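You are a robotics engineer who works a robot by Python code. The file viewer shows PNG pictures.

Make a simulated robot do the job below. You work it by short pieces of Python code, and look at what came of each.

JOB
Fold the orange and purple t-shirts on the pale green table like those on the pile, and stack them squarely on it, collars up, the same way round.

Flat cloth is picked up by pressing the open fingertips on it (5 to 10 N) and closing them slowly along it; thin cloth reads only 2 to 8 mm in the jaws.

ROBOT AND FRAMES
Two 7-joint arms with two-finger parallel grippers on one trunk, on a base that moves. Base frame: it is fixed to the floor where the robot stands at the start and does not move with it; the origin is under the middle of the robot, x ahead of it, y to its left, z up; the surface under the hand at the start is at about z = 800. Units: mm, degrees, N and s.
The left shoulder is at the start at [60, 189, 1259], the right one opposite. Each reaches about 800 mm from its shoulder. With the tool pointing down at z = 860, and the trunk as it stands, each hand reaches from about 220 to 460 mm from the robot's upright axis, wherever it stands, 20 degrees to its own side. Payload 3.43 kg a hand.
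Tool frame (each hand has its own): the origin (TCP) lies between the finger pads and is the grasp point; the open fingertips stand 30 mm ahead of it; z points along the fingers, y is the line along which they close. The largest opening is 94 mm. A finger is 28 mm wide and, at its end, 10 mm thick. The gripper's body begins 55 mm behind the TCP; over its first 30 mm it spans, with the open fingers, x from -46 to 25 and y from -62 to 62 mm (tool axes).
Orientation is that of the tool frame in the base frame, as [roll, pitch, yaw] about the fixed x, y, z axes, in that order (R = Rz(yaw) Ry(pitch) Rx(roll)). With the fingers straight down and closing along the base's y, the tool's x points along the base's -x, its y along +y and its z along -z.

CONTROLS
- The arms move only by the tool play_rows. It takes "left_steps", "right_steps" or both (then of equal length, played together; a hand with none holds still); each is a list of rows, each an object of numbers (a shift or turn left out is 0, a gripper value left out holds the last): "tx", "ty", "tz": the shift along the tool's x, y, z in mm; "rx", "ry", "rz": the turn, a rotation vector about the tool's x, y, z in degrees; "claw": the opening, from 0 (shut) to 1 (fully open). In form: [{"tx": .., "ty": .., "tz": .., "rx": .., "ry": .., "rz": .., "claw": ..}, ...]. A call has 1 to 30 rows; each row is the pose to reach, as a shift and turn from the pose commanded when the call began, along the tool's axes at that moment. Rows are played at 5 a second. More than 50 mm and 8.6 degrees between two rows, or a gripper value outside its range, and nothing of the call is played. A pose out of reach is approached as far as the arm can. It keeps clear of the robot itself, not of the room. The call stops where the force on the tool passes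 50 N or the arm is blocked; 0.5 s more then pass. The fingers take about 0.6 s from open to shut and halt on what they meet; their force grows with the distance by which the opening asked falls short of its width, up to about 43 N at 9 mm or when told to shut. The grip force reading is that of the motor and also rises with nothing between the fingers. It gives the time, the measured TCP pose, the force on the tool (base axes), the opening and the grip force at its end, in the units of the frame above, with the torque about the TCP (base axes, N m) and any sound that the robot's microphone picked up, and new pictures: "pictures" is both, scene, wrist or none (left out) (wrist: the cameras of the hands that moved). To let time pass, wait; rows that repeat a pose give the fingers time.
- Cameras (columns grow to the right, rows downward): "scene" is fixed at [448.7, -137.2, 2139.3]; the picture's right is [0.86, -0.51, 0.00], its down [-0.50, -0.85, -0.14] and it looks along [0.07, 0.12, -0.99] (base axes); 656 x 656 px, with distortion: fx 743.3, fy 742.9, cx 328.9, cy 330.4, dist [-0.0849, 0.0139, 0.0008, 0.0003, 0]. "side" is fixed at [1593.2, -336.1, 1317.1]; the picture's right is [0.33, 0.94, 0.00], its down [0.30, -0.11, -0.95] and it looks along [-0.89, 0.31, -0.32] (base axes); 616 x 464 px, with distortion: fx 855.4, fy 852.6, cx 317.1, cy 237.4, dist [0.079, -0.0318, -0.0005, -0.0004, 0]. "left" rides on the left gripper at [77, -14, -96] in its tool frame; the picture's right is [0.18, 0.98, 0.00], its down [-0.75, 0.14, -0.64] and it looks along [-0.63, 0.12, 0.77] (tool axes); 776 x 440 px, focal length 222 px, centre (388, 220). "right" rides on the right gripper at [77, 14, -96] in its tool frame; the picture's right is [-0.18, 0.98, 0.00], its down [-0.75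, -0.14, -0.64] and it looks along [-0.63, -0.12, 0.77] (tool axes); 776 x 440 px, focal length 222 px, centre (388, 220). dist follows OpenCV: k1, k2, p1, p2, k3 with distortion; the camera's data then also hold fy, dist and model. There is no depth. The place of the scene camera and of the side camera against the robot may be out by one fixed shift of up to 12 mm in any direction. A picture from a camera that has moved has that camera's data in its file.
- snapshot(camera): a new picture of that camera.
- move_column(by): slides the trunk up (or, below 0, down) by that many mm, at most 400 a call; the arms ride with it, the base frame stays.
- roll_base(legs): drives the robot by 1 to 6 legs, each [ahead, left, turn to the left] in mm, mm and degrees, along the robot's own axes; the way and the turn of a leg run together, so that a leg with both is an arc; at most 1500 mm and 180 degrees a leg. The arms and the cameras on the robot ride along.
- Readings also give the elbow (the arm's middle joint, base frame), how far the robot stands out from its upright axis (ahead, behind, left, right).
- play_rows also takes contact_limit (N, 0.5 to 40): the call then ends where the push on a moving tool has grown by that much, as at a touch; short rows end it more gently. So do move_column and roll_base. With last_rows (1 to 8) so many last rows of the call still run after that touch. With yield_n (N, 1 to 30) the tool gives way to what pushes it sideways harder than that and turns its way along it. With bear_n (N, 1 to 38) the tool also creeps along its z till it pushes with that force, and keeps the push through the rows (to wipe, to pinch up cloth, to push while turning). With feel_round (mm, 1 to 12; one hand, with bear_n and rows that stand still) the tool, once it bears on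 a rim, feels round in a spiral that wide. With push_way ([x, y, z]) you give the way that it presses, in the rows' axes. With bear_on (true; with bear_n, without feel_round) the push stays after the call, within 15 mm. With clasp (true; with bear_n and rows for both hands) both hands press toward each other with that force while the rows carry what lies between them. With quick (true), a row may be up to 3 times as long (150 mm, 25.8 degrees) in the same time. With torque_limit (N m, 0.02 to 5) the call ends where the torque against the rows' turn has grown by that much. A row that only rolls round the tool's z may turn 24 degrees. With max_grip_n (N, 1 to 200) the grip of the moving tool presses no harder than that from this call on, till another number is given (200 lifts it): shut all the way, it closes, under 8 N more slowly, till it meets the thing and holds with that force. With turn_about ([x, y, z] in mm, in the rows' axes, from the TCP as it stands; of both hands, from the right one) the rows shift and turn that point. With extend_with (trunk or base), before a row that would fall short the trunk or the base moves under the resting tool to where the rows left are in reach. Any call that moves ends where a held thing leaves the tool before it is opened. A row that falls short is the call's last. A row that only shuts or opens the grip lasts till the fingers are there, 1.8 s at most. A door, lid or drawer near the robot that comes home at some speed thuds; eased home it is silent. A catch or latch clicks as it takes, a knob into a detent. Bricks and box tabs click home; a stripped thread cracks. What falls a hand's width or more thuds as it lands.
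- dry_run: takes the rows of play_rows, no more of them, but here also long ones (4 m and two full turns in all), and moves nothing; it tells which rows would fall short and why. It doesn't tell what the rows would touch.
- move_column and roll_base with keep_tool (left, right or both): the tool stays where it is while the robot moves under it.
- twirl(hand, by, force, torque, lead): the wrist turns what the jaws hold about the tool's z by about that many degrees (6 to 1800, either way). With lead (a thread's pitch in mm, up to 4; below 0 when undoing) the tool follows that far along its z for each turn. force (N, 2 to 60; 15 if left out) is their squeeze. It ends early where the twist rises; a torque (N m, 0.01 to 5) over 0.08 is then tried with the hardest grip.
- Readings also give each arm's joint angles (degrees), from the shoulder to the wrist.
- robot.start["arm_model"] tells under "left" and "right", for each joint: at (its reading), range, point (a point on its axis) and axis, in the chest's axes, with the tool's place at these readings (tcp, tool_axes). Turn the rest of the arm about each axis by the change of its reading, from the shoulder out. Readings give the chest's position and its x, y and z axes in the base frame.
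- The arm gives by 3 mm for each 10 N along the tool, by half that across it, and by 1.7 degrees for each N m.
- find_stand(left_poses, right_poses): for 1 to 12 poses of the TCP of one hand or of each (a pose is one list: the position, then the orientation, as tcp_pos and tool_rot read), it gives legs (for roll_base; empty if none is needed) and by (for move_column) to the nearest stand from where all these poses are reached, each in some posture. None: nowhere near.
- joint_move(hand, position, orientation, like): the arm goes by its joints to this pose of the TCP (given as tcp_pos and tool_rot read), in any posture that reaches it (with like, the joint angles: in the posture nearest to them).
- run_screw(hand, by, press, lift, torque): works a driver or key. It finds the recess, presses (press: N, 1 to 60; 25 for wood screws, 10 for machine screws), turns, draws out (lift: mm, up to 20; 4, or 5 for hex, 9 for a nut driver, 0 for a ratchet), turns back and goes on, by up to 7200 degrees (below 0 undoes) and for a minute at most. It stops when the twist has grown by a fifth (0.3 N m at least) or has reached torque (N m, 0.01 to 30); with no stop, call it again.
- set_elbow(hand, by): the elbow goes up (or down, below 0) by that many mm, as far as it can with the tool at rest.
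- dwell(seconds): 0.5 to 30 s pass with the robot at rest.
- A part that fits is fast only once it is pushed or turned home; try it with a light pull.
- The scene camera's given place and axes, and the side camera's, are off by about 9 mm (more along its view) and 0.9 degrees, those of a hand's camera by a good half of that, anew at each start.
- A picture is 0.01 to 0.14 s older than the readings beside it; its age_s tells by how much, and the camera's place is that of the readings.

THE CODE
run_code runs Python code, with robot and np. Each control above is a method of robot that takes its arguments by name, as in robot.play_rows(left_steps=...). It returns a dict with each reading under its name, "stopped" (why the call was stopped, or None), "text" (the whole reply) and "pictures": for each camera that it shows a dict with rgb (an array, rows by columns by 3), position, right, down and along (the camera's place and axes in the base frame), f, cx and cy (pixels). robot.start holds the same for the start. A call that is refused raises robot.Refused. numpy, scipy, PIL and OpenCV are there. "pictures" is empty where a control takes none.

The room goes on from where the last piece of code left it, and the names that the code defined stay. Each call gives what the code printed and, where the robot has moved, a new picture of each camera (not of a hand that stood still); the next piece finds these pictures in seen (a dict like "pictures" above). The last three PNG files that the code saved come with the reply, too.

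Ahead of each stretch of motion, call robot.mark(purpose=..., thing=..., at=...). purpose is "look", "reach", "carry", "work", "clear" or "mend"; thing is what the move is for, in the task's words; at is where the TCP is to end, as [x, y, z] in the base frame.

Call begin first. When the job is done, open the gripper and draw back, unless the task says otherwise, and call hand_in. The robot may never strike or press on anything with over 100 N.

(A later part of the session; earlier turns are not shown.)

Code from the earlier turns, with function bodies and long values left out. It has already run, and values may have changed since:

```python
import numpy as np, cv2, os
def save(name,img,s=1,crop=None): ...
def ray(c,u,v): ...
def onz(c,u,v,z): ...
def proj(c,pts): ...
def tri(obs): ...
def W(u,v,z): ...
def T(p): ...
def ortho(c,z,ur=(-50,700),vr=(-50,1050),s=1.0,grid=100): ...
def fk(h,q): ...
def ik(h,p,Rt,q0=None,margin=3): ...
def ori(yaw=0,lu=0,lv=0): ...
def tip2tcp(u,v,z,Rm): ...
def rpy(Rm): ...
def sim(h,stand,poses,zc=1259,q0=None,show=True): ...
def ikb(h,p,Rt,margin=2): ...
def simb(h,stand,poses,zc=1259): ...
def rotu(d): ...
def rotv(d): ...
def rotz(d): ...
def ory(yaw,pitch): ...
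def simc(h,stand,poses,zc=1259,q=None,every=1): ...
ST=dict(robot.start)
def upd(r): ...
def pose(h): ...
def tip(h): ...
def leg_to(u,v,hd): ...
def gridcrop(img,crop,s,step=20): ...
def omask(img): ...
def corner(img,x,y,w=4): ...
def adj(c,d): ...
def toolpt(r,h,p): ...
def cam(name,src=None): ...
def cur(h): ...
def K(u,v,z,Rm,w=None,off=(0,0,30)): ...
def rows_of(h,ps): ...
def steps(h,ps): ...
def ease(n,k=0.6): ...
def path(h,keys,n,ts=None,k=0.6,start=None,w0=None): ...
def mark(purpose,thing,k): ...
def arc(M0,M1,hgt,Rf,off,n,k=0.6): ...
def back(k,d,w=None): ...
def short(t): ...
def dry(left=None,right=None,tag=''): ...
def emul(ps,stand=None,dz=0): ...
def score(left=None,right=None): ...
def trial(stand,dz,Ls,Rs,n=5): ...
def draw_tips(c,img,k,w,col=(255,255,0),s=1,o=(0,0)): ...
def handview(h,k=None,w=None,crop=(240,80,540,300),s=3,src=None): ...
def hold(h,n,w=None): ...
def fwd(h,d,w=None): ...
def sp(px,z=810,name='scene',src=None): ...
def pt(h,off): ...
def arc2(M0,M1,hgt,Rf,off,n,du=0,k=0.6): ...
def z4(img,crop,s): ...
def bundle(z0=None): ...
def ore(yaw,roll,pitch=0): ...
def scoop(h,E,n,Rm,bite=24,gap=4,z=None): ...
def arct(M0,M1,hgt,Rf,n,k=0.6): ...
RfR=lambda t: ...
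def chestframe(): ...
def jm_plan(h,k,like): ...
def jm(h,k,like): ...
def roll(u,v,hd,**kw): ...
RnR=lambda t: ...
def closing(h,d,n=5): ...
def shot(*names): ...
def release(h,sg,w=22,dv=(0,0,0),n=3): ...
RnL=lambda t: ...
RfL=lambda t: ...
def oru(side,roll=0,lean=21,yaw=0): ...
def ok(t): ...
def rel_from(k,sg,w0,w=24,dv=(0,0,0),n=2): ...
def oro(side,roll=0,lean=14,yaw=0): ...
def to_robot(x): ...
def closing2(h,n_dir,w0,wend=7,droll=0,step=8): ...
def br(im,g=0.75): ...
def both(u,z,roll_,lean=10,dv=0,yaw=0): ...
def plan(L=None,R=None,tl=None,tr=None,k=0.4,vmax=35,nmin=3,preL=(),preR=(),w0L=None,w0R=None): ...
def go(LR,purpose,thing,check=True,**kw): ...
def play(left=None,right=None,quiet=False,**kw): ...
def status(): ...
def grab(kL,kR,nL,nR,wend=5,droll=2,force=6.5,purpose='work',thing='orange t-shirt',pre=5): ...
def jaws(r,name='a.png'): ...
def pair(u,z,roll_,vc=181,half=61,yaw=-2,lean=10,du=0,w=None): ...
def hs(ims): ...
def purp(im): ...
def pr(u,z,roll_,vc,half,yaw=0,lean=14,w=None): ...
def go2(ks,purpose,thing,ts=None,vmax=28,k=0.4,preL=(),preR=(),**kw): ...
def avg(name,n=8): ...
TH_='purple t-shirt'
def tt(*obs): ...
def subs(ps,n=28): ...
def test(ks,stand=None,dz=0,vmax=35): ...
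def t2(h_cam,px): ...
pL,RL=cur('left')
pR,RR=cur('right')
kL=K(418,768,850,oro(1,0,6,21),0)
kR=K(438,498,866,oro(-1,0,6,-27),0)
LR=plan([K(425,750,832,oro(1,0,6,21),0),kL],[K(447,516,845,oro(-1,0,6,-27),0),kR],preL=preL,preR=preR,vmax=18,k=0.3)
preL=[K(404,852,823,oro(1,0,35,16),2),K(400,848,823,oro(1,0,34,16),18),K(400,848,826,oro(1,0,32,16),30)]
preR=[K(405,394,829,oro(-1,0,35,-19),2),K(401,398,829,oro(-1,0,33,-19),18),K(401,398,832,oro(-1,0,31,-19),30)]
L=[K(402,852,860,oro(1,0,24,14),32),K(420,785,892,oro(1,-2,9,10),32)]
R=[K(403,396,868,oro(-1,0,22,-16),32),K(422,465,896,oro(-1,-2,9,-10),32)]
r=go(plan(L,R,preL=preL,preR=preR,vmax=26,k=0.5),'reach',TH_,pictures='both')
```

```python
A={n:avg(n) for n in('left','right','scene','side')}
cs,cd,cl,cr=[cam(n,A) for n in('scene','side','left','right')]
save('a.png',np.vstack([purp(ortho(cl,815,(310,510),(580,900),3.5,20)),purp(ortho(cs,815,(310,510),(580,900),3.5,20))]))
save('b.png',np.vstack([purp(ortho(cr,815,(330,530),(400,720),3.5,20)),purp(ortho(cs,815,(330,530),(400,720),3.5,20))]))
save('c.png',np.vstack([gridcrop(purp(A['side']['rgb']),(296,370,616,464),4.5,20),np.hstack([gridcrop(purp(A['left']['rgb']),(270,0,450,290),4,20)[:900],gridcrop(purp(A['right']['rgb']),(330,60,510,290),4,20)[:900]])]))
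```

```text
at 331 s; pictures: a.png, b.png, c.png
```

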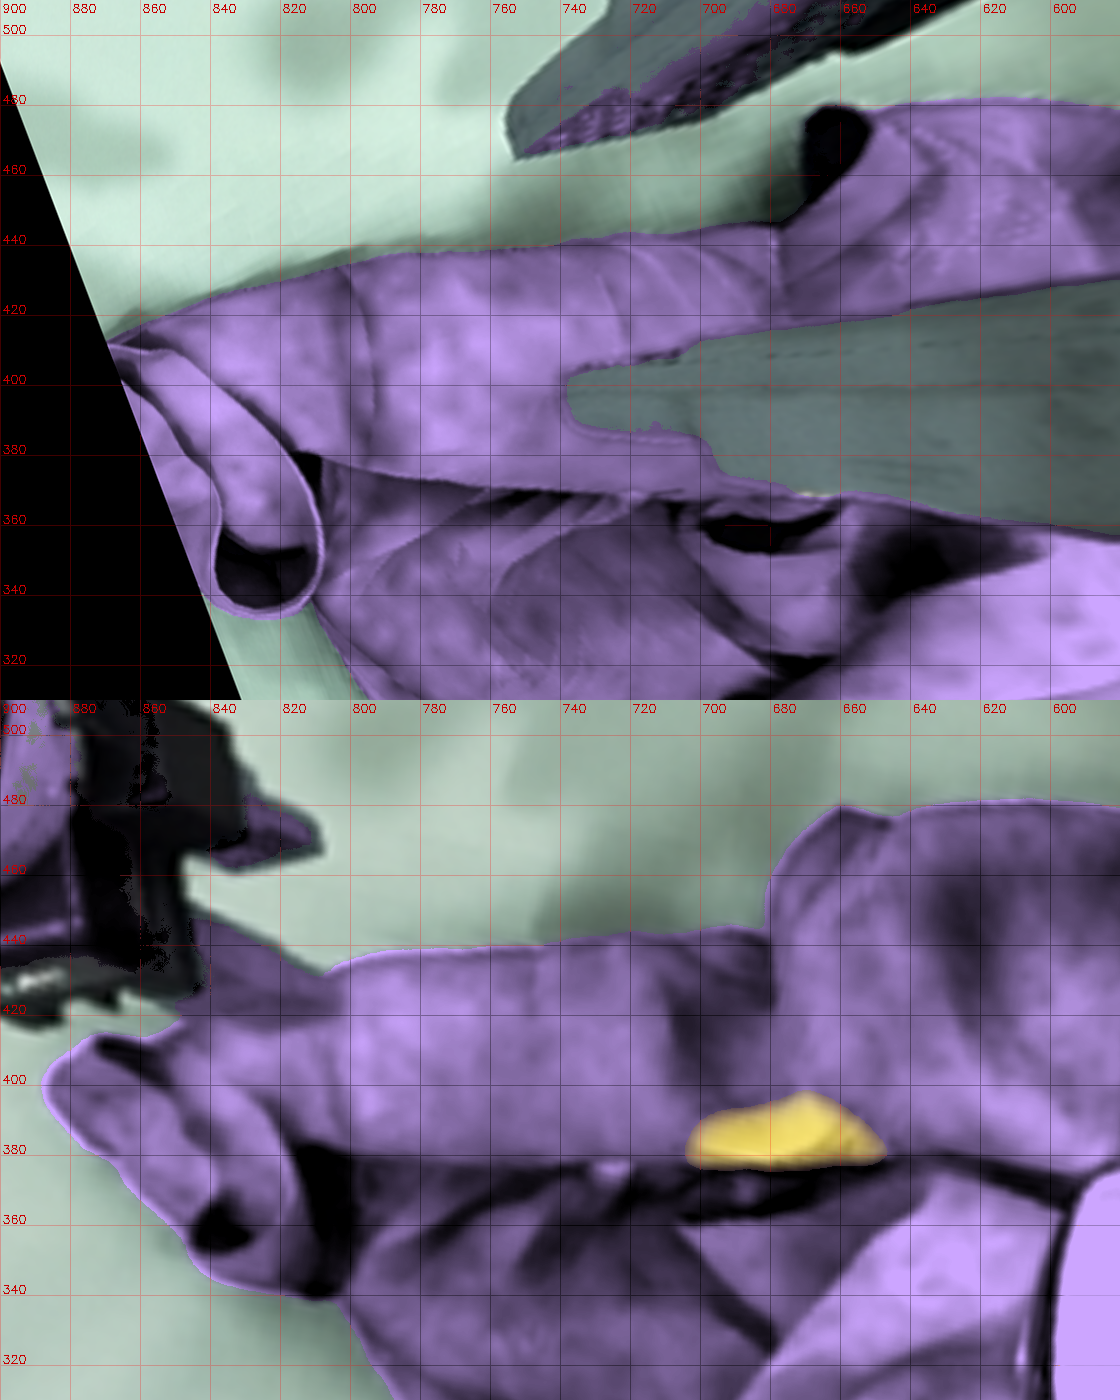

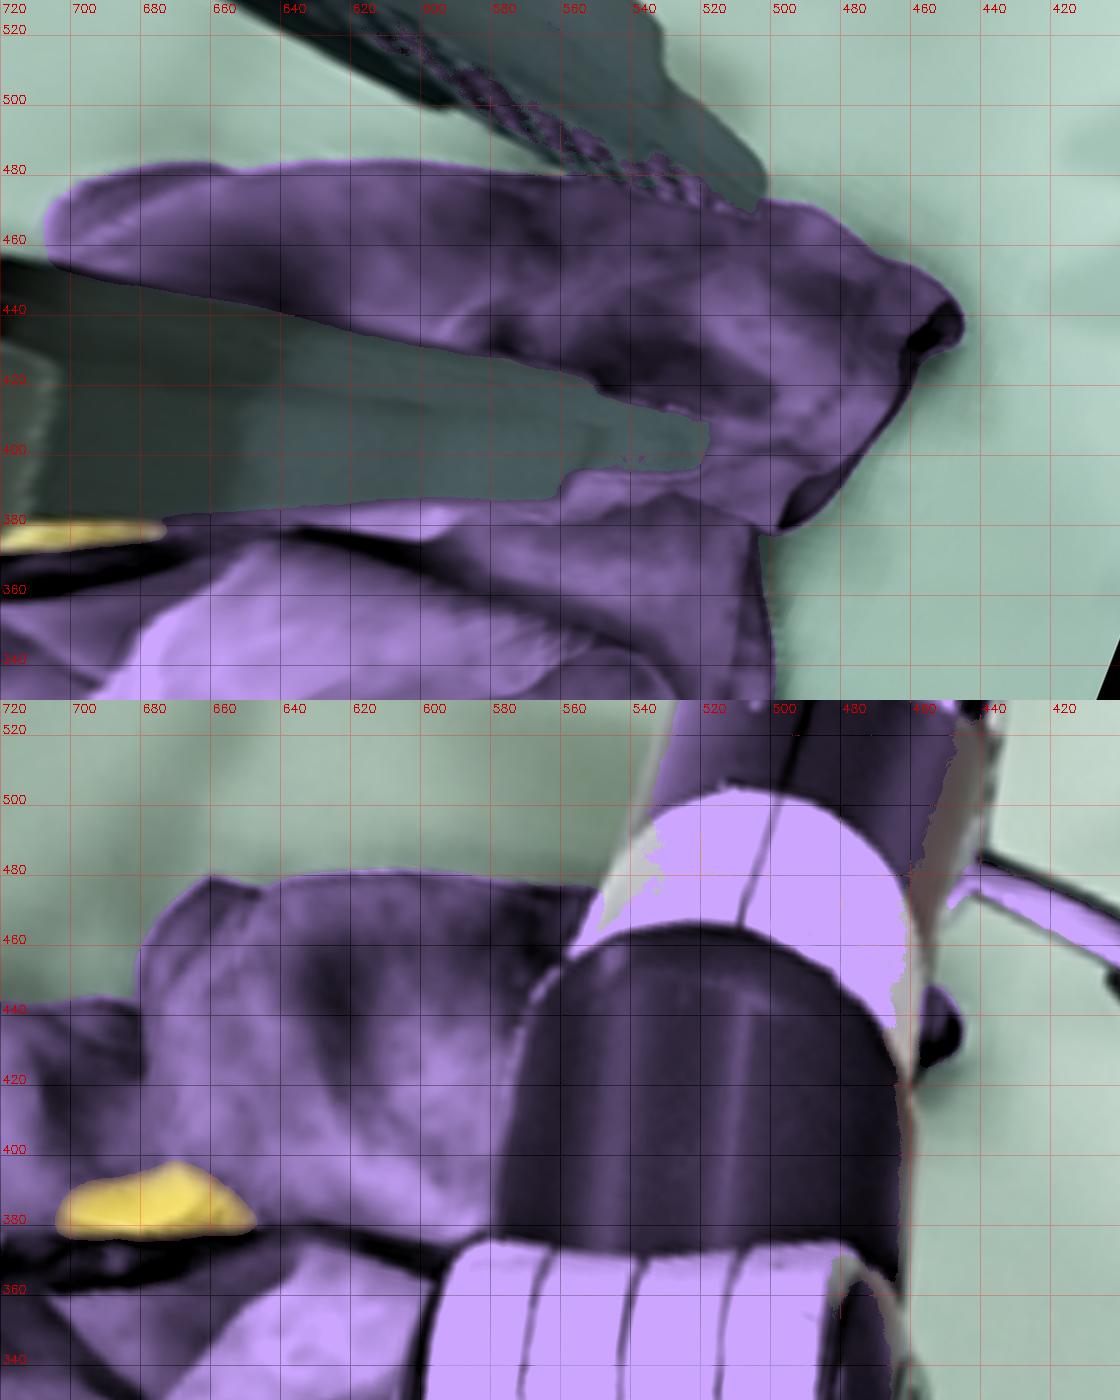

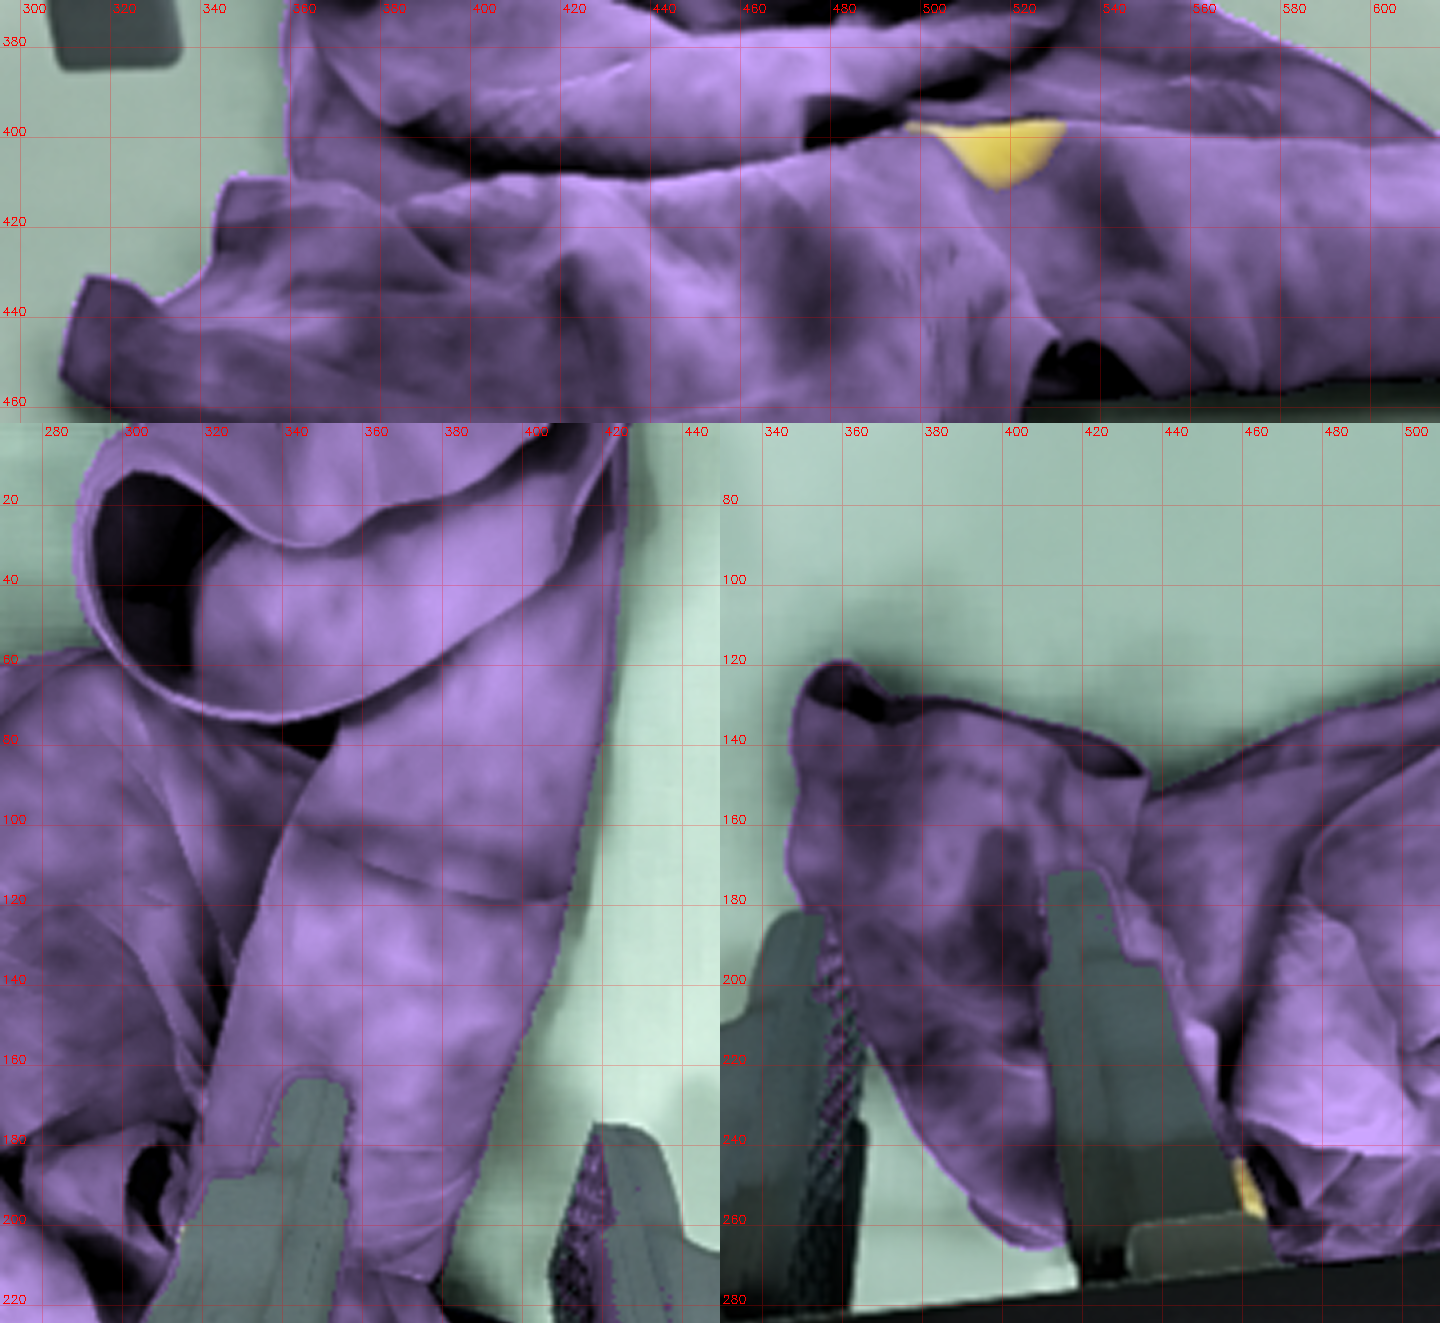

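```python
nL=-np.array([np.cos(np.radians(10)),np.sin(np.radians(10))]); nR=-np.array([np.cos(np.radians(-7)),np.sin(np.radians(-7))])
kL,_=scoop('left',(434,803),nL,oro(1,-2,7,10),24,5,803)
kR,_=scoop('right',(479,541),nR,oro(-1,-2,7,-7),24,6,806)
LR=plan([back(kL,45),back(kL,20)],[back(kR,45),back(kR,20)],vmax=24,k=0.5)
r=go(LR,'reach',TH_,pictures='both')
if r: jaws(r)
```

```text
NOT RUN: r 3x r5 joint 6 at its end 8.0mm
at 331 s; pictures: scene, side
```

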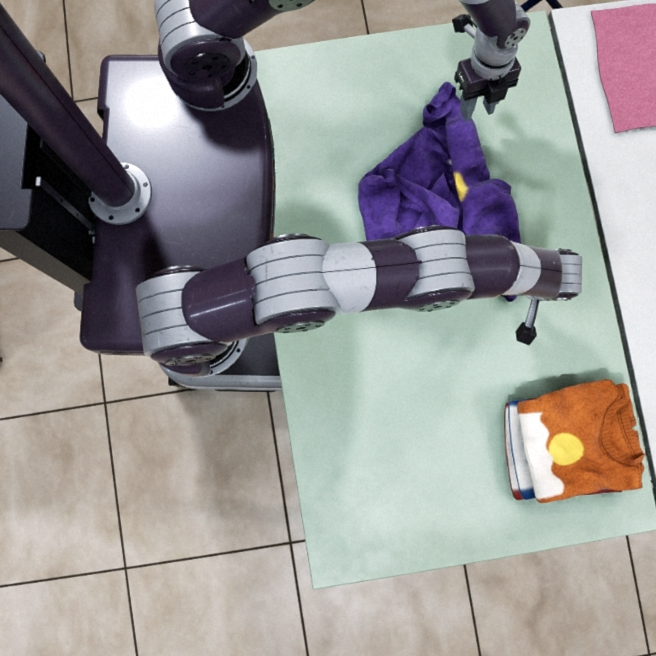

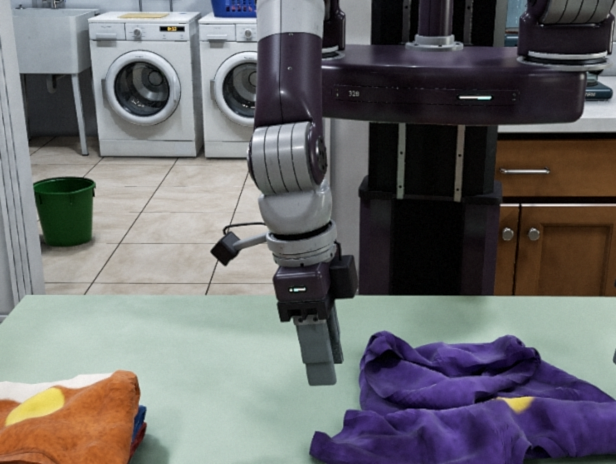

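```python
for rl in(-2,0,1,2,4):
  for ln in(0,4,7):
    kR,_=scoop('right',(479,541),nR,oro(-1,rl,ln,-7),24,6,806)
    LR=plan([back(kL,45),kL],[back(kR,45),back(kR,-3)],vmax=24,k=0.5)
    print(rl,ln,score(*LR))
```

```text
-2 0 r 5x r5 joint 6 at its end 16.0mm
-2 4 r 5x r5 joint 6 at its end 7.0mm
-2 7 r 4x r5 joint 6 at its end 9.0mm
0 0 r 4x r6 joint 6 at its end 12.0mm
0 4 r 2x r8 joint 6 at its end 17.0mm
0 7 r 2x r7 joint 6 at its end 6.0mm
1 0 r 3x r7 joint 6 at its end 9.0mm
1 4 r 1x r9 joint 6 at its end 13.0mm
1 7 OK
2 0 r 2x r8 joint 6 at its end 8.0mm
2 4 OK
2 7 OK
4 0 OK
4 4 OK
4 7 OK
at 331 s; pictures: scene, side
```

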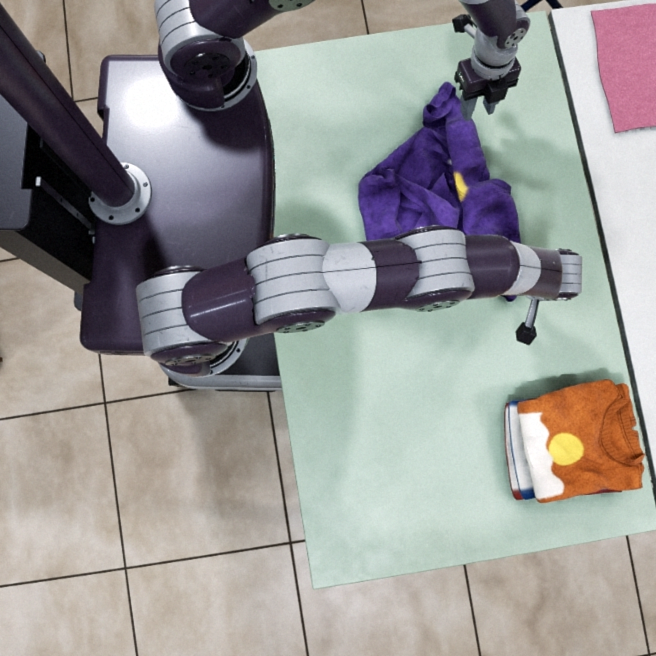

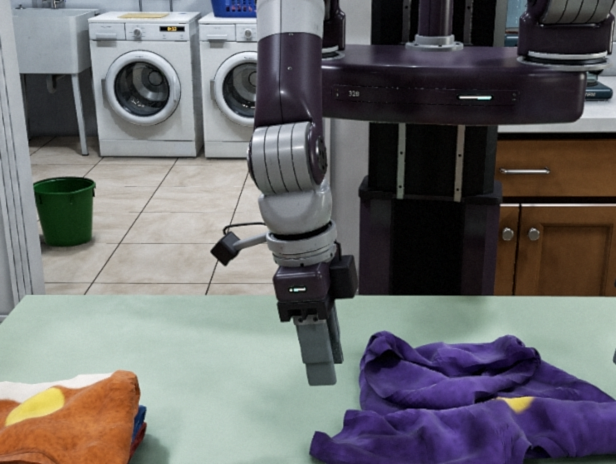

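```python
kR,_=scoop('right',(479,541),nR,oro(-1,2,8,-7),24,6,806)
LR=plan([back(kL,50),back(kL,24)],[back(kR,50),back(kR,24)],vmax=26,k=0.3)
r=go(LR,'reach',TH_,pictures='wrist')
if r:
    pc=r['pictures']; save('b.png',np.hstack([purp(ortho(cam('left',pc),812,(380,480),(740,880),4,20)),purp(ortho(cam('right',pc),812,(420,520),(460,600),4,20))]))
    jaws(r)
```

```text
t 332.9 base [-112.  620.] -10.3 chest 1258
  l [425.5 804.4 826.1] w 30.0 gf 0.1 F [0.0, 0.0, 0.1] q [15, 62, 31, 60, 15, 29, -99]
  r [468.1 539.4 827.7] w 29.8 gf 0.1 F [-0.4, 0.1, 0.5] q [-19, 89, 11, 28, 10, 49, -80]
at 333 s; pictures: scene, right, left, side, b.png, a.png
```

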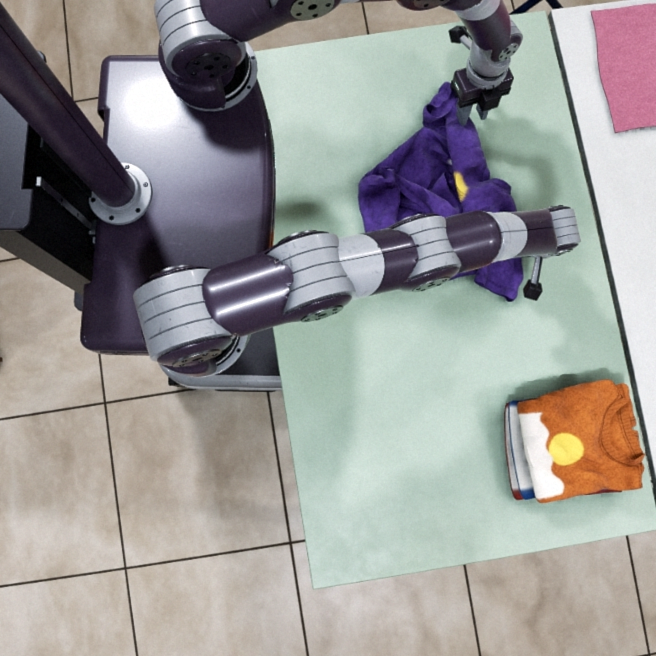

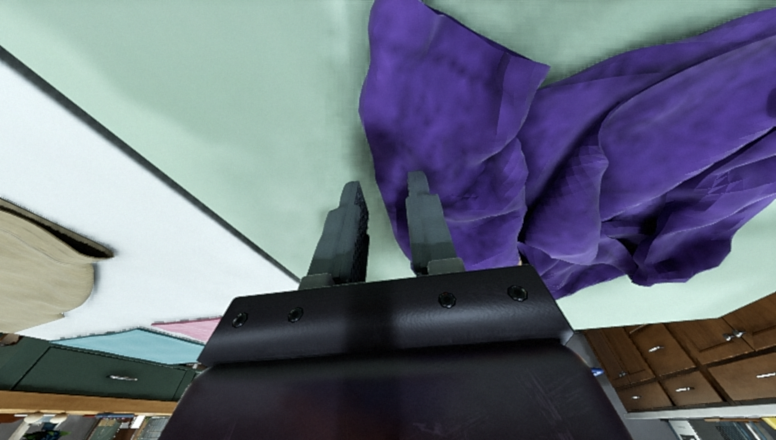

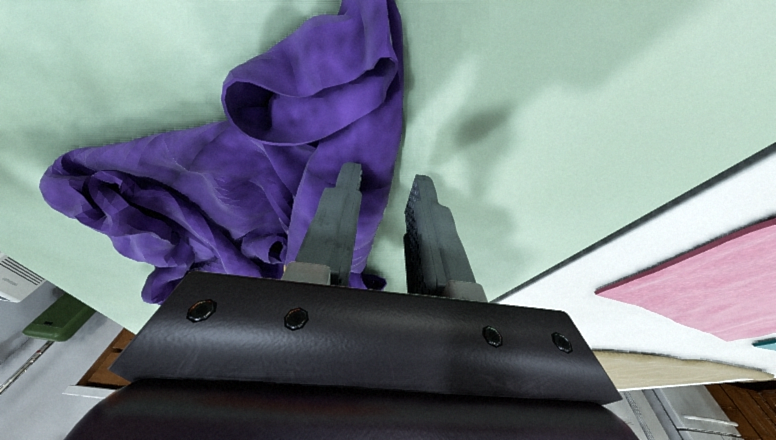

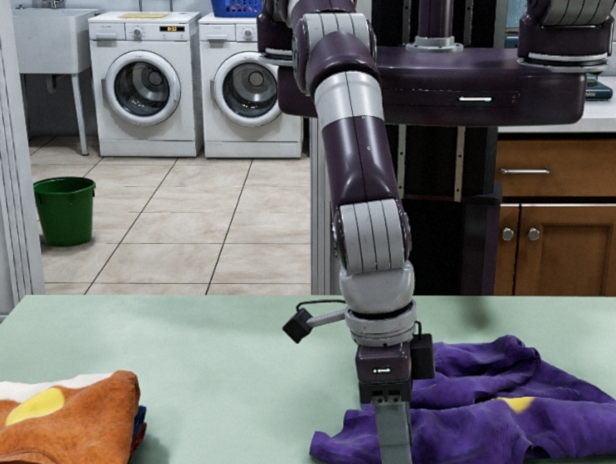

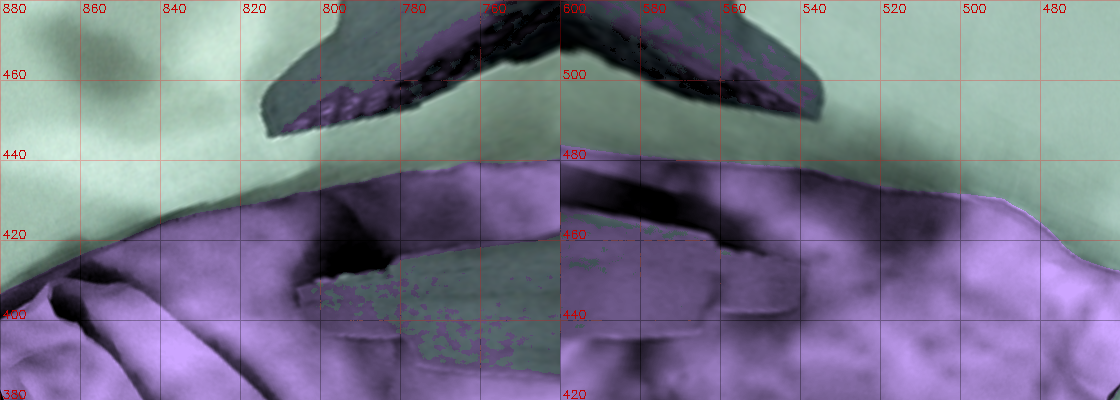

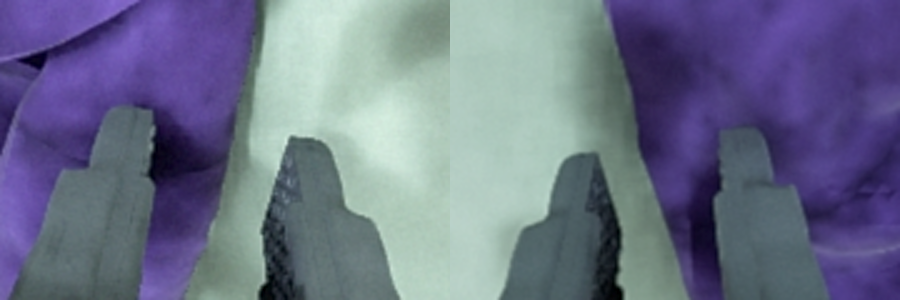

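```python
kL,_=scoop('left',(432,803),nL,oro(1,-2,7,10),24,5,803)
kR,_=scoop('right',(477.5,541),nR,oro(-1,2,8,-7),24,6,806)
r=grab(kL,kR,nL,nR,wend=3,droll=1,purpose='work',thing=TH_)
if r: jaws(r)
```

```text
t 334.0 base [-112.  620.] -10.3 chest 1258
  l [422.6 801.8 805.7] w 30.0 gf 0.0 F [0.2, 0.0, 0.5] q [15, 66, 31, 58, 16, 28, -99]
  r [467.6 542.6 807.6] w 29.7 gf 0.1 F [-0.2, -0.1, 2.2] q [-19, 97, 6, 23, 9, 51, -80]
pressed {'left': (np.float64(801.0), 9.2), 'right': (np.float64(807.3), 5.8)}
t 336.5 base [-112.  620.] -10.3 chest 1258
  l [411.4 799.4 801.6] w 3.0 gf 39.7 F [0.6, 0.0, 7.7] q [14, 65, 32, 59, 16, 27, -99]
  r [454.7 544.  806.8] w 2.2 gf 43.0 F [1.0, -0.2, 4.3] q [-20, 91, 12, 28, 10, 47, -80]
at 337 s; pictures: scene, right, left, side, a.png
```

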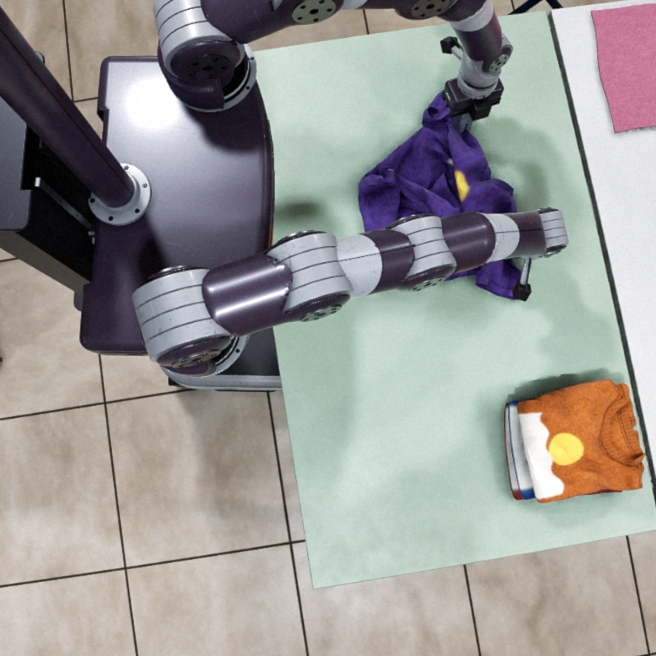

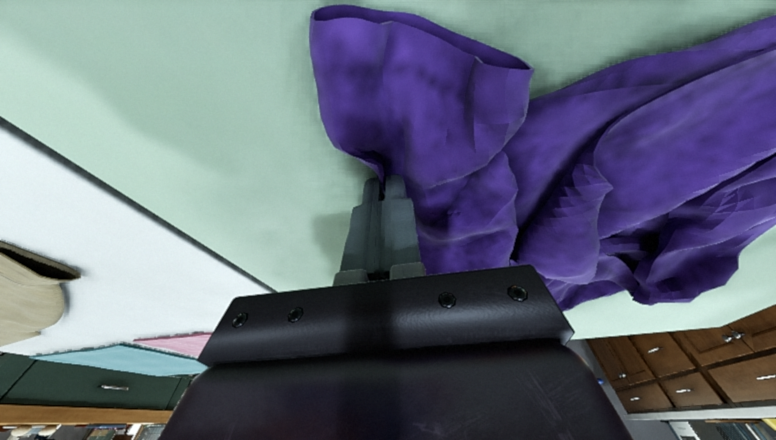

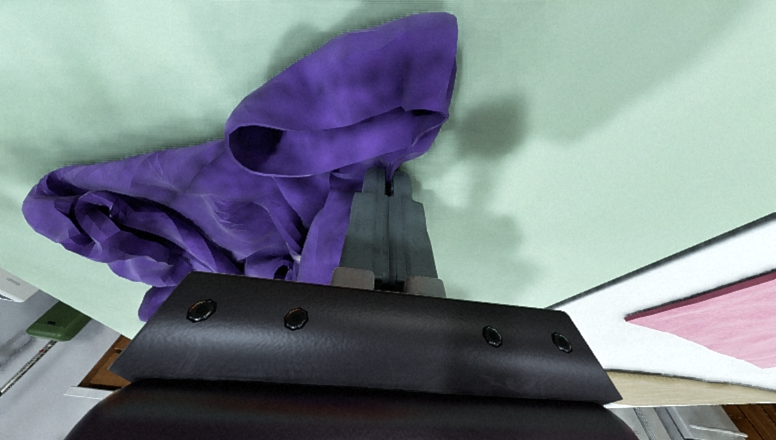

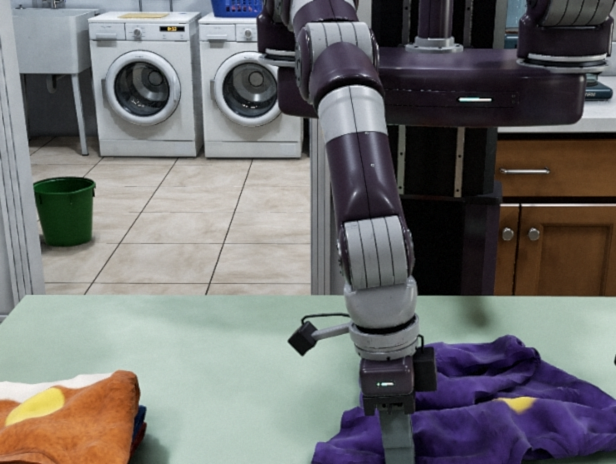

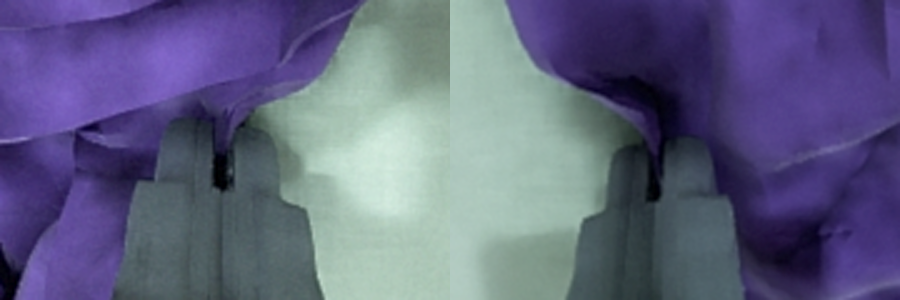

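```python
k1=(K(409,799,850,oro(1,-2,7,9)),K(450,544,854,oro(-1,2,8,-5)))
ks=[k1,pr(410,1020,8,665,131,3,7),pr(400,1230,24,660,133,0,7)]
print(test(ks))
r=go2(ks,'work',TH_,vmax=32,k=0.5,pictures='both')
```

```text
OK
t 340.4 base [-112.  620.] -10.3 chest 1258
  l [ 399.   791.1 1225.4] w 2.9 gf 38.9 F [-0.1, -0.1, -0.6] q [14, -6, 28, 99, 15, 36, -106]
  r [ 399.9  525.9 1230.4] w 2.2 gf 42.9 F [-0.8, -0.2, 0.1] q [-20, 6, 29, 80, 5, 41, -84]
at 341 s; pictures: scene, right, left, side
```

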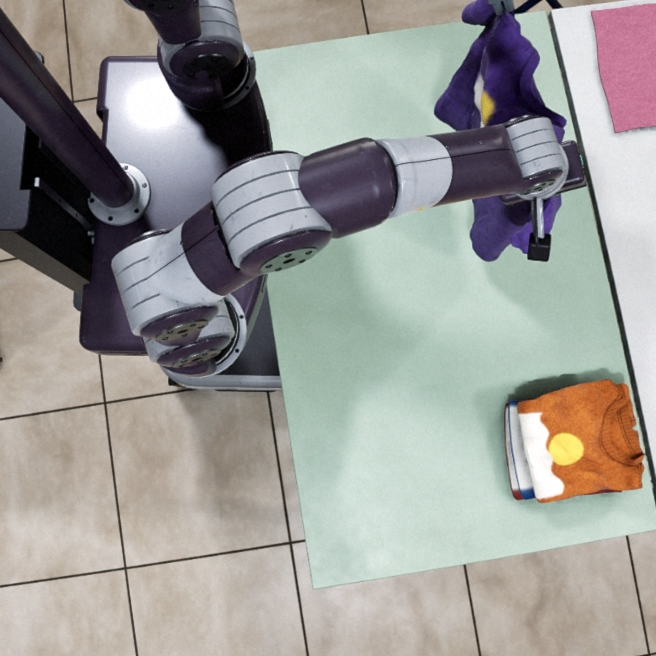

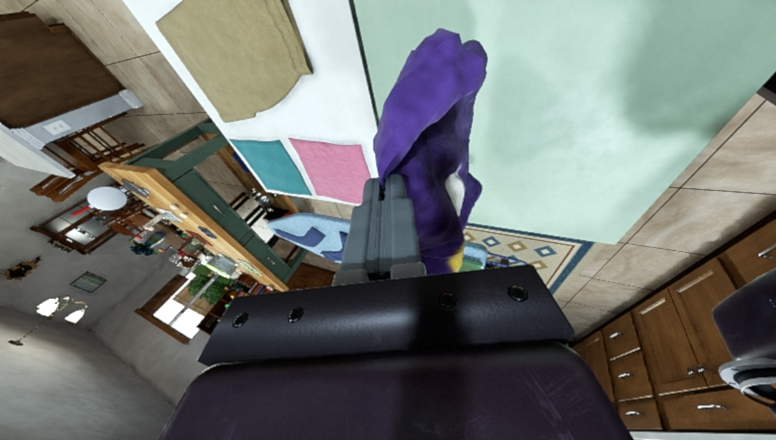

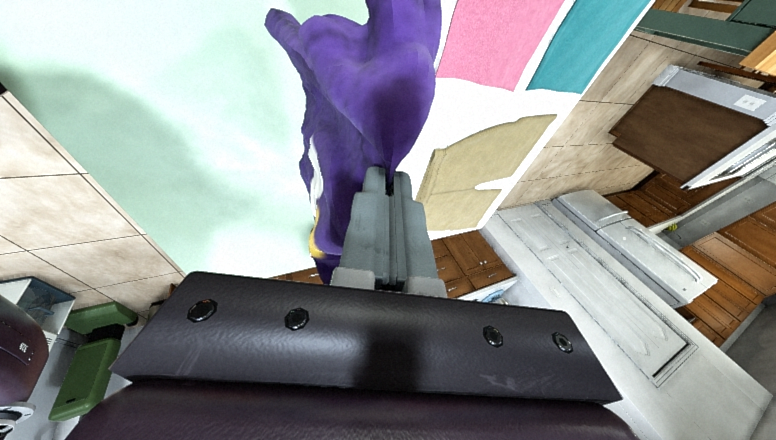

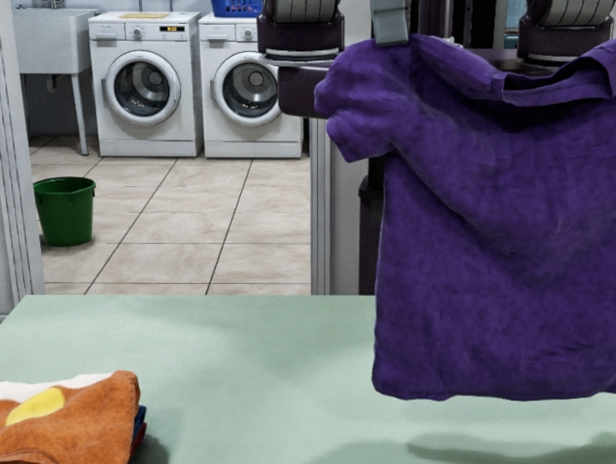

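```python
cd=cam('side'); 
def on_u(c,px,u):
    o,d=ray(c,*px); o_=T(o); d_=T(o+d)-o_; return (o_+d_*(u-o_[0])/d_[0]).round(0)
print(on_u(cd,(378,393),395),on_u(cd,(520,401),395),on_u(cd,(388,155),400),on_u(cd,(560,95),430))
def mk(ks,vmax=35,start=None):
    out=[]
    for i,h in enumerate(('left','right')):
        out.append(path(h,[k[i] for k in ks],26,start=start and start[i]))
    return out
for stand in[(-225,660,0),(-250,660,0)]:
  for rl in(30,40,50):
    b=ST['robot x, y, heading']
    ks=[pr(545,1190,rl,660,141,0,7),pr(400,1050,rl*0.8,660,141,0,7),pr(260,920,15,660,141,0,7),pr(150,825,5,660,141,0,7)]
    st=pr(stand[0]+510,1230,24,660,133,0,7)
    L,R=mk(ks,start=st)
    print(stand,rl,score(emul(L,stand),emul(R,stand)))
```

```text
[395. 520. 855.] [395. 674. 846.] [ 400.  524. 1122.] [ 430.  678. 1185.]
(-225, 660, 0) 30 l 4x r7 joint 6 at its end 17.0mm | r 4x r7 joint 6 at its end 20.0mm
(-225, 660, 0) 40 OK
(-225, 660, 0) 50 OK
(-250, 660, 0) 30 l 7x r6 joint 6 at its end 10.0mm | r 7x r6 joint 6 at its end 13.0mm
(-250, 660, 0) 40 l 1x r9 joint 6 at its end 10.0mm | r 1x r9 joint 6 at its end 17.0mm
(-250, 660, 0) 50 OK
at 342 s; pictures: scene, side
```

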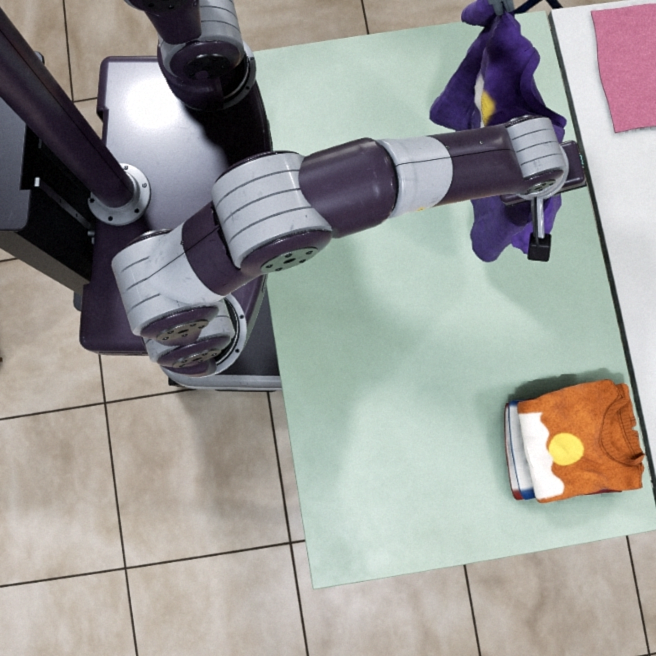

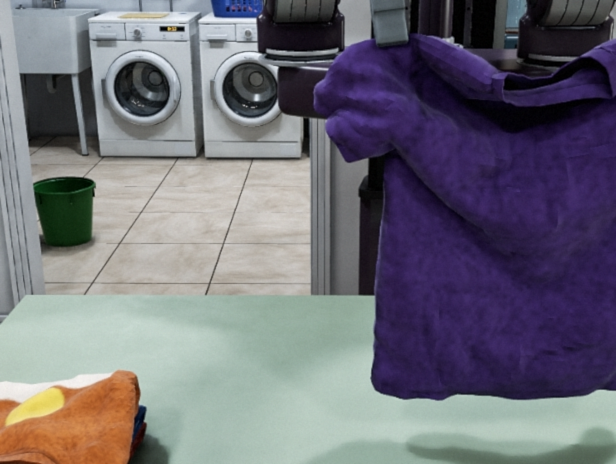

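```python
mark('carry',TH_,pr(548,1210,42,660,141,0,7)[1])
r=roll(-225,660,0,keep_tool='both'); status()
if not r['stopped']:
    r=go2([pr(548,1212,42,660,141,0,7)],'carry',TH_,vmax=22,k=0.8,pictures='both')
```

```text
t 344.6 base [-227.  659.] 0.2 chest 1258
  l [ 399.8  789.7 1225.5] w 2.9 gf 39.2 F [0.4, 0.1, -0.5] q [-4, 25, 18, 66, 7, 47, -92]
  r [ 399.8  524.9 1229.4] w 2.2 gf 43.0 F [-0.6, -0.5, -0.1] q [-3, 23, 22, 62, 8, 49, -92]
t 348.2 base [-227.  659.] 0.2 chest 1258
  l [ 548.1  802.1 1210.2] w 2.9 gf 38.9 F [0.0, -0.2, -0.2] q [-2, 52, 10, 40, 10, 37, -96]
  r [ 548.3  520.2 1213.6] w 2.2 gf 42.7 F [-0.9, -0.7, 0.2] q [-2, 50, 12, 37, 9, 38, -95]
at 349 s; pictures: scene, right, left, side
```

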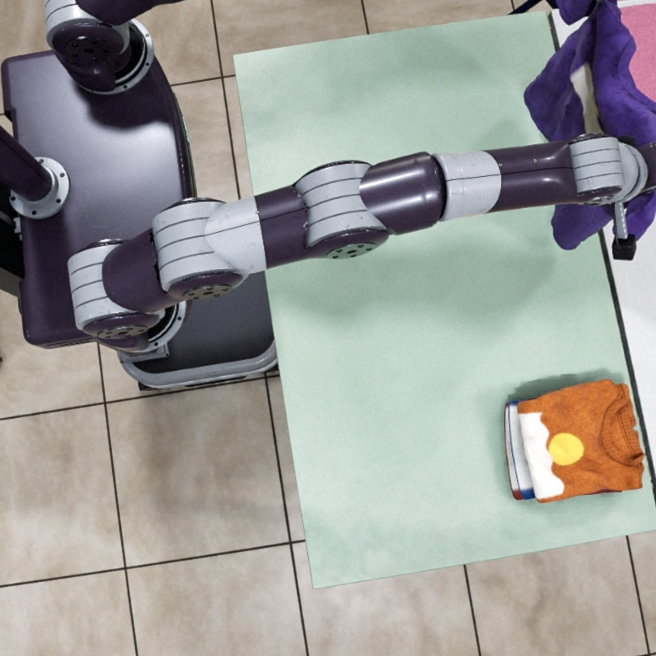

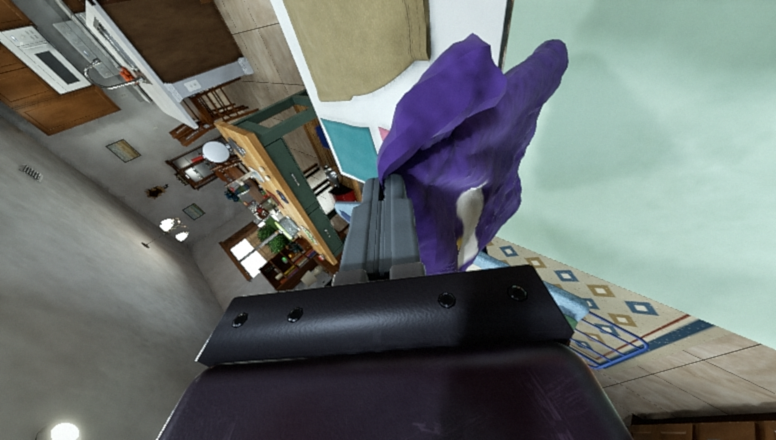

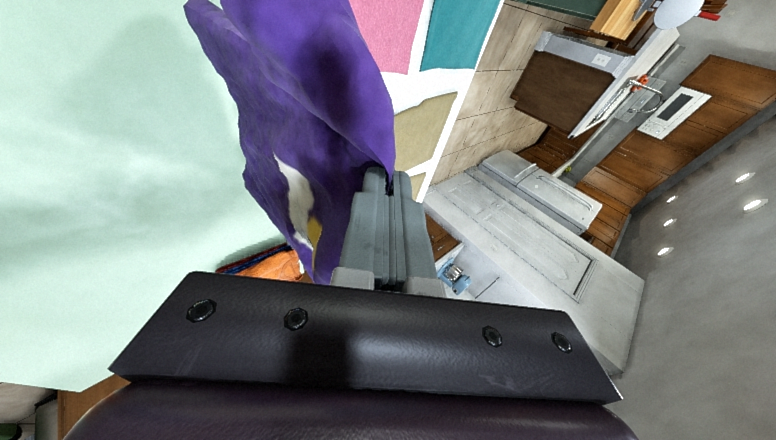

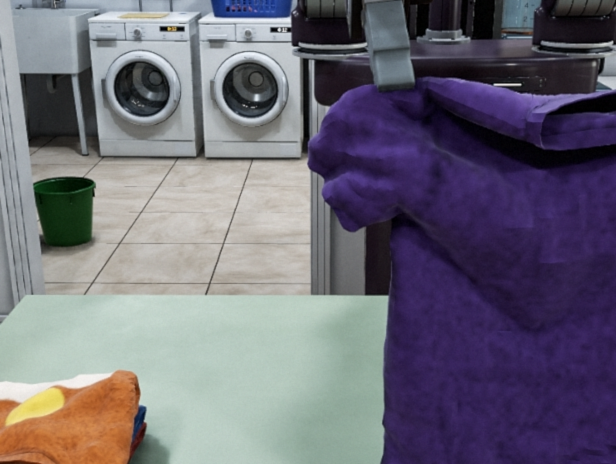

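```python
S1=shot('scene','left','right'); import time; time.sleep(0.5); S2=shot('scene','left','right')
save('a.png',np.vstack([np.hstack([s['scene']['rgb'][0:280,456:656],s['left']['rgb'][0:280,150:450],s['right']['rgb'][0:280,330:630]]) for s in(S1,S2)]),1.5)
for ue,rl in[(110,8),(110,3),(110,-3),(125,8),(125,3)]:
    ks=[pr(522,1180,41,660,142,0,7),pr(455,1146,37,660,143,0,7),pr(320,1022,26,660,144,0,7),pr(200,905,14,660,145,0,7),pr(ue,826,rl,660,145,0,7)]
    print(ue,rl,test(ks))
```

```text
110 8 l 1x r20 joint 3, 7 at its end 20.0mm | r 1x r20 joint 3, 7 at its end 19.0mm
110 3 OK
110 -3 OK
125 8 OK
125 3 OK
at 350 s; pictures: scene, side, a.png
```

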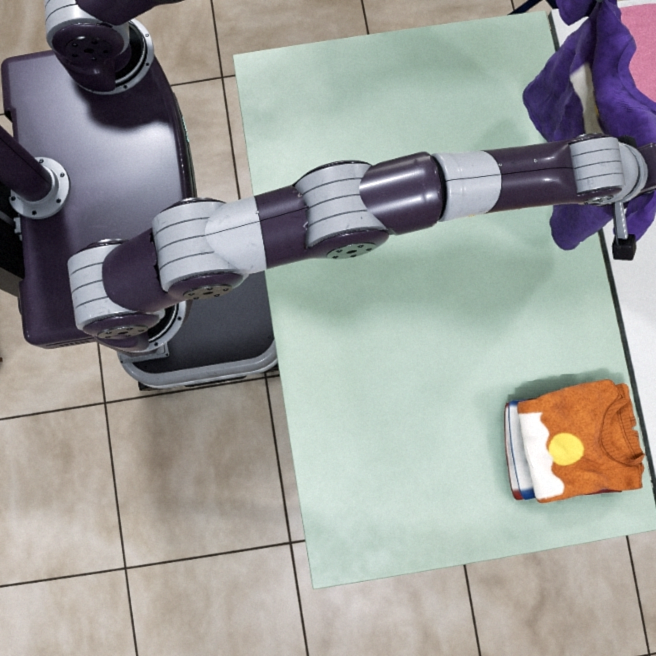

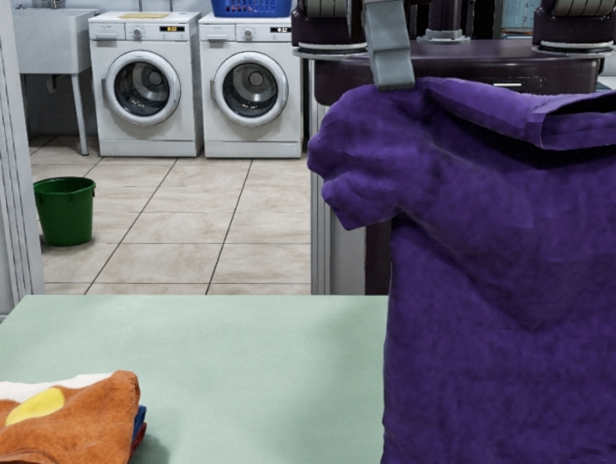

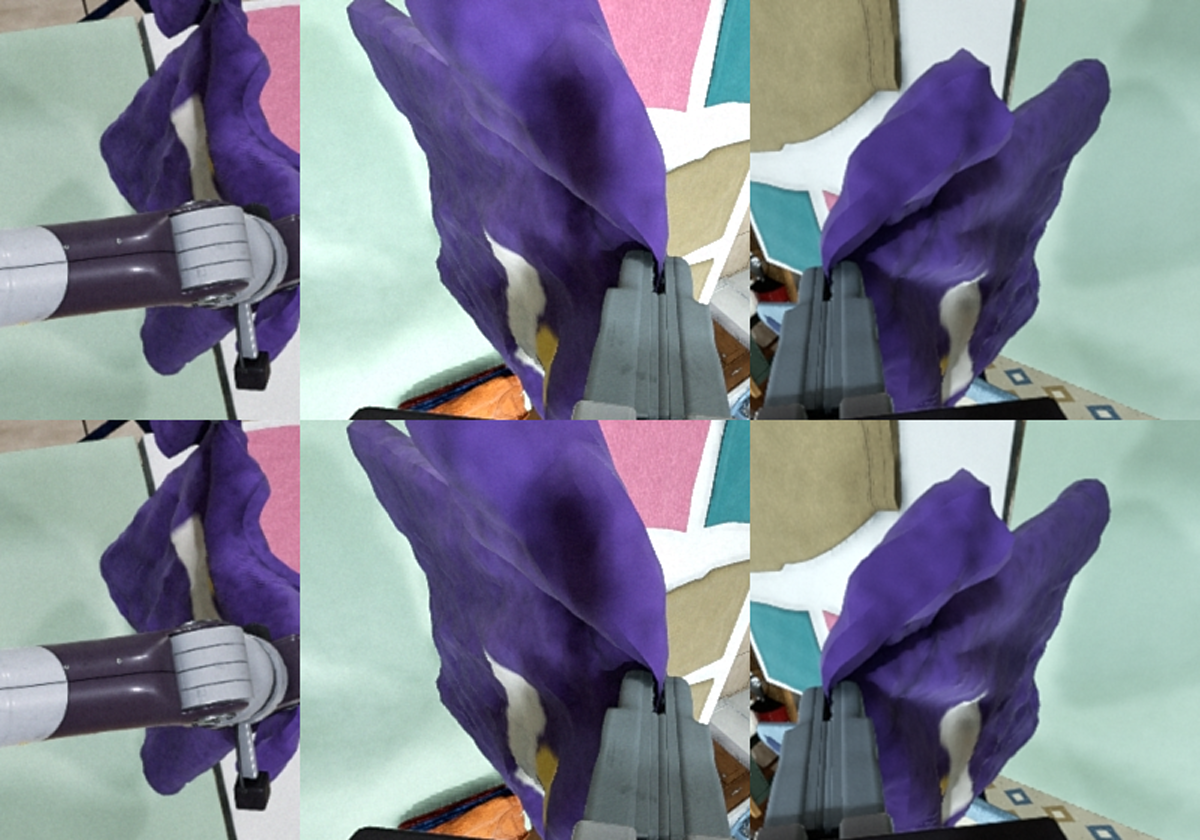

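```python
ks=[pr(530,1180,41,660,142,0,7),pr(455,1148,37,660,143,0,7),pr(310,1025,26,660,144,0,7)]
r=go2(ks,'carry',TH_,vmax=26,k=0.4,pictures='both')
```

```text
t 352.8 base [-227.  659.] 0.2 chest 1258
  l [ 309.7  805.  1023.8] w 2.9 gf 38.7 F [0.3, -0.3, 0.3] q [-2, 10, 58, 77, 39, 10, -127]
  r [ 309.5  516.5 1027.8] w 2.2 gf 42.8 F [-0.7, -0.2, 0.5] q [-2, 9, 60, 76, 35, 10, -122]
at 353 s; pictures: scene, right, left, side
```

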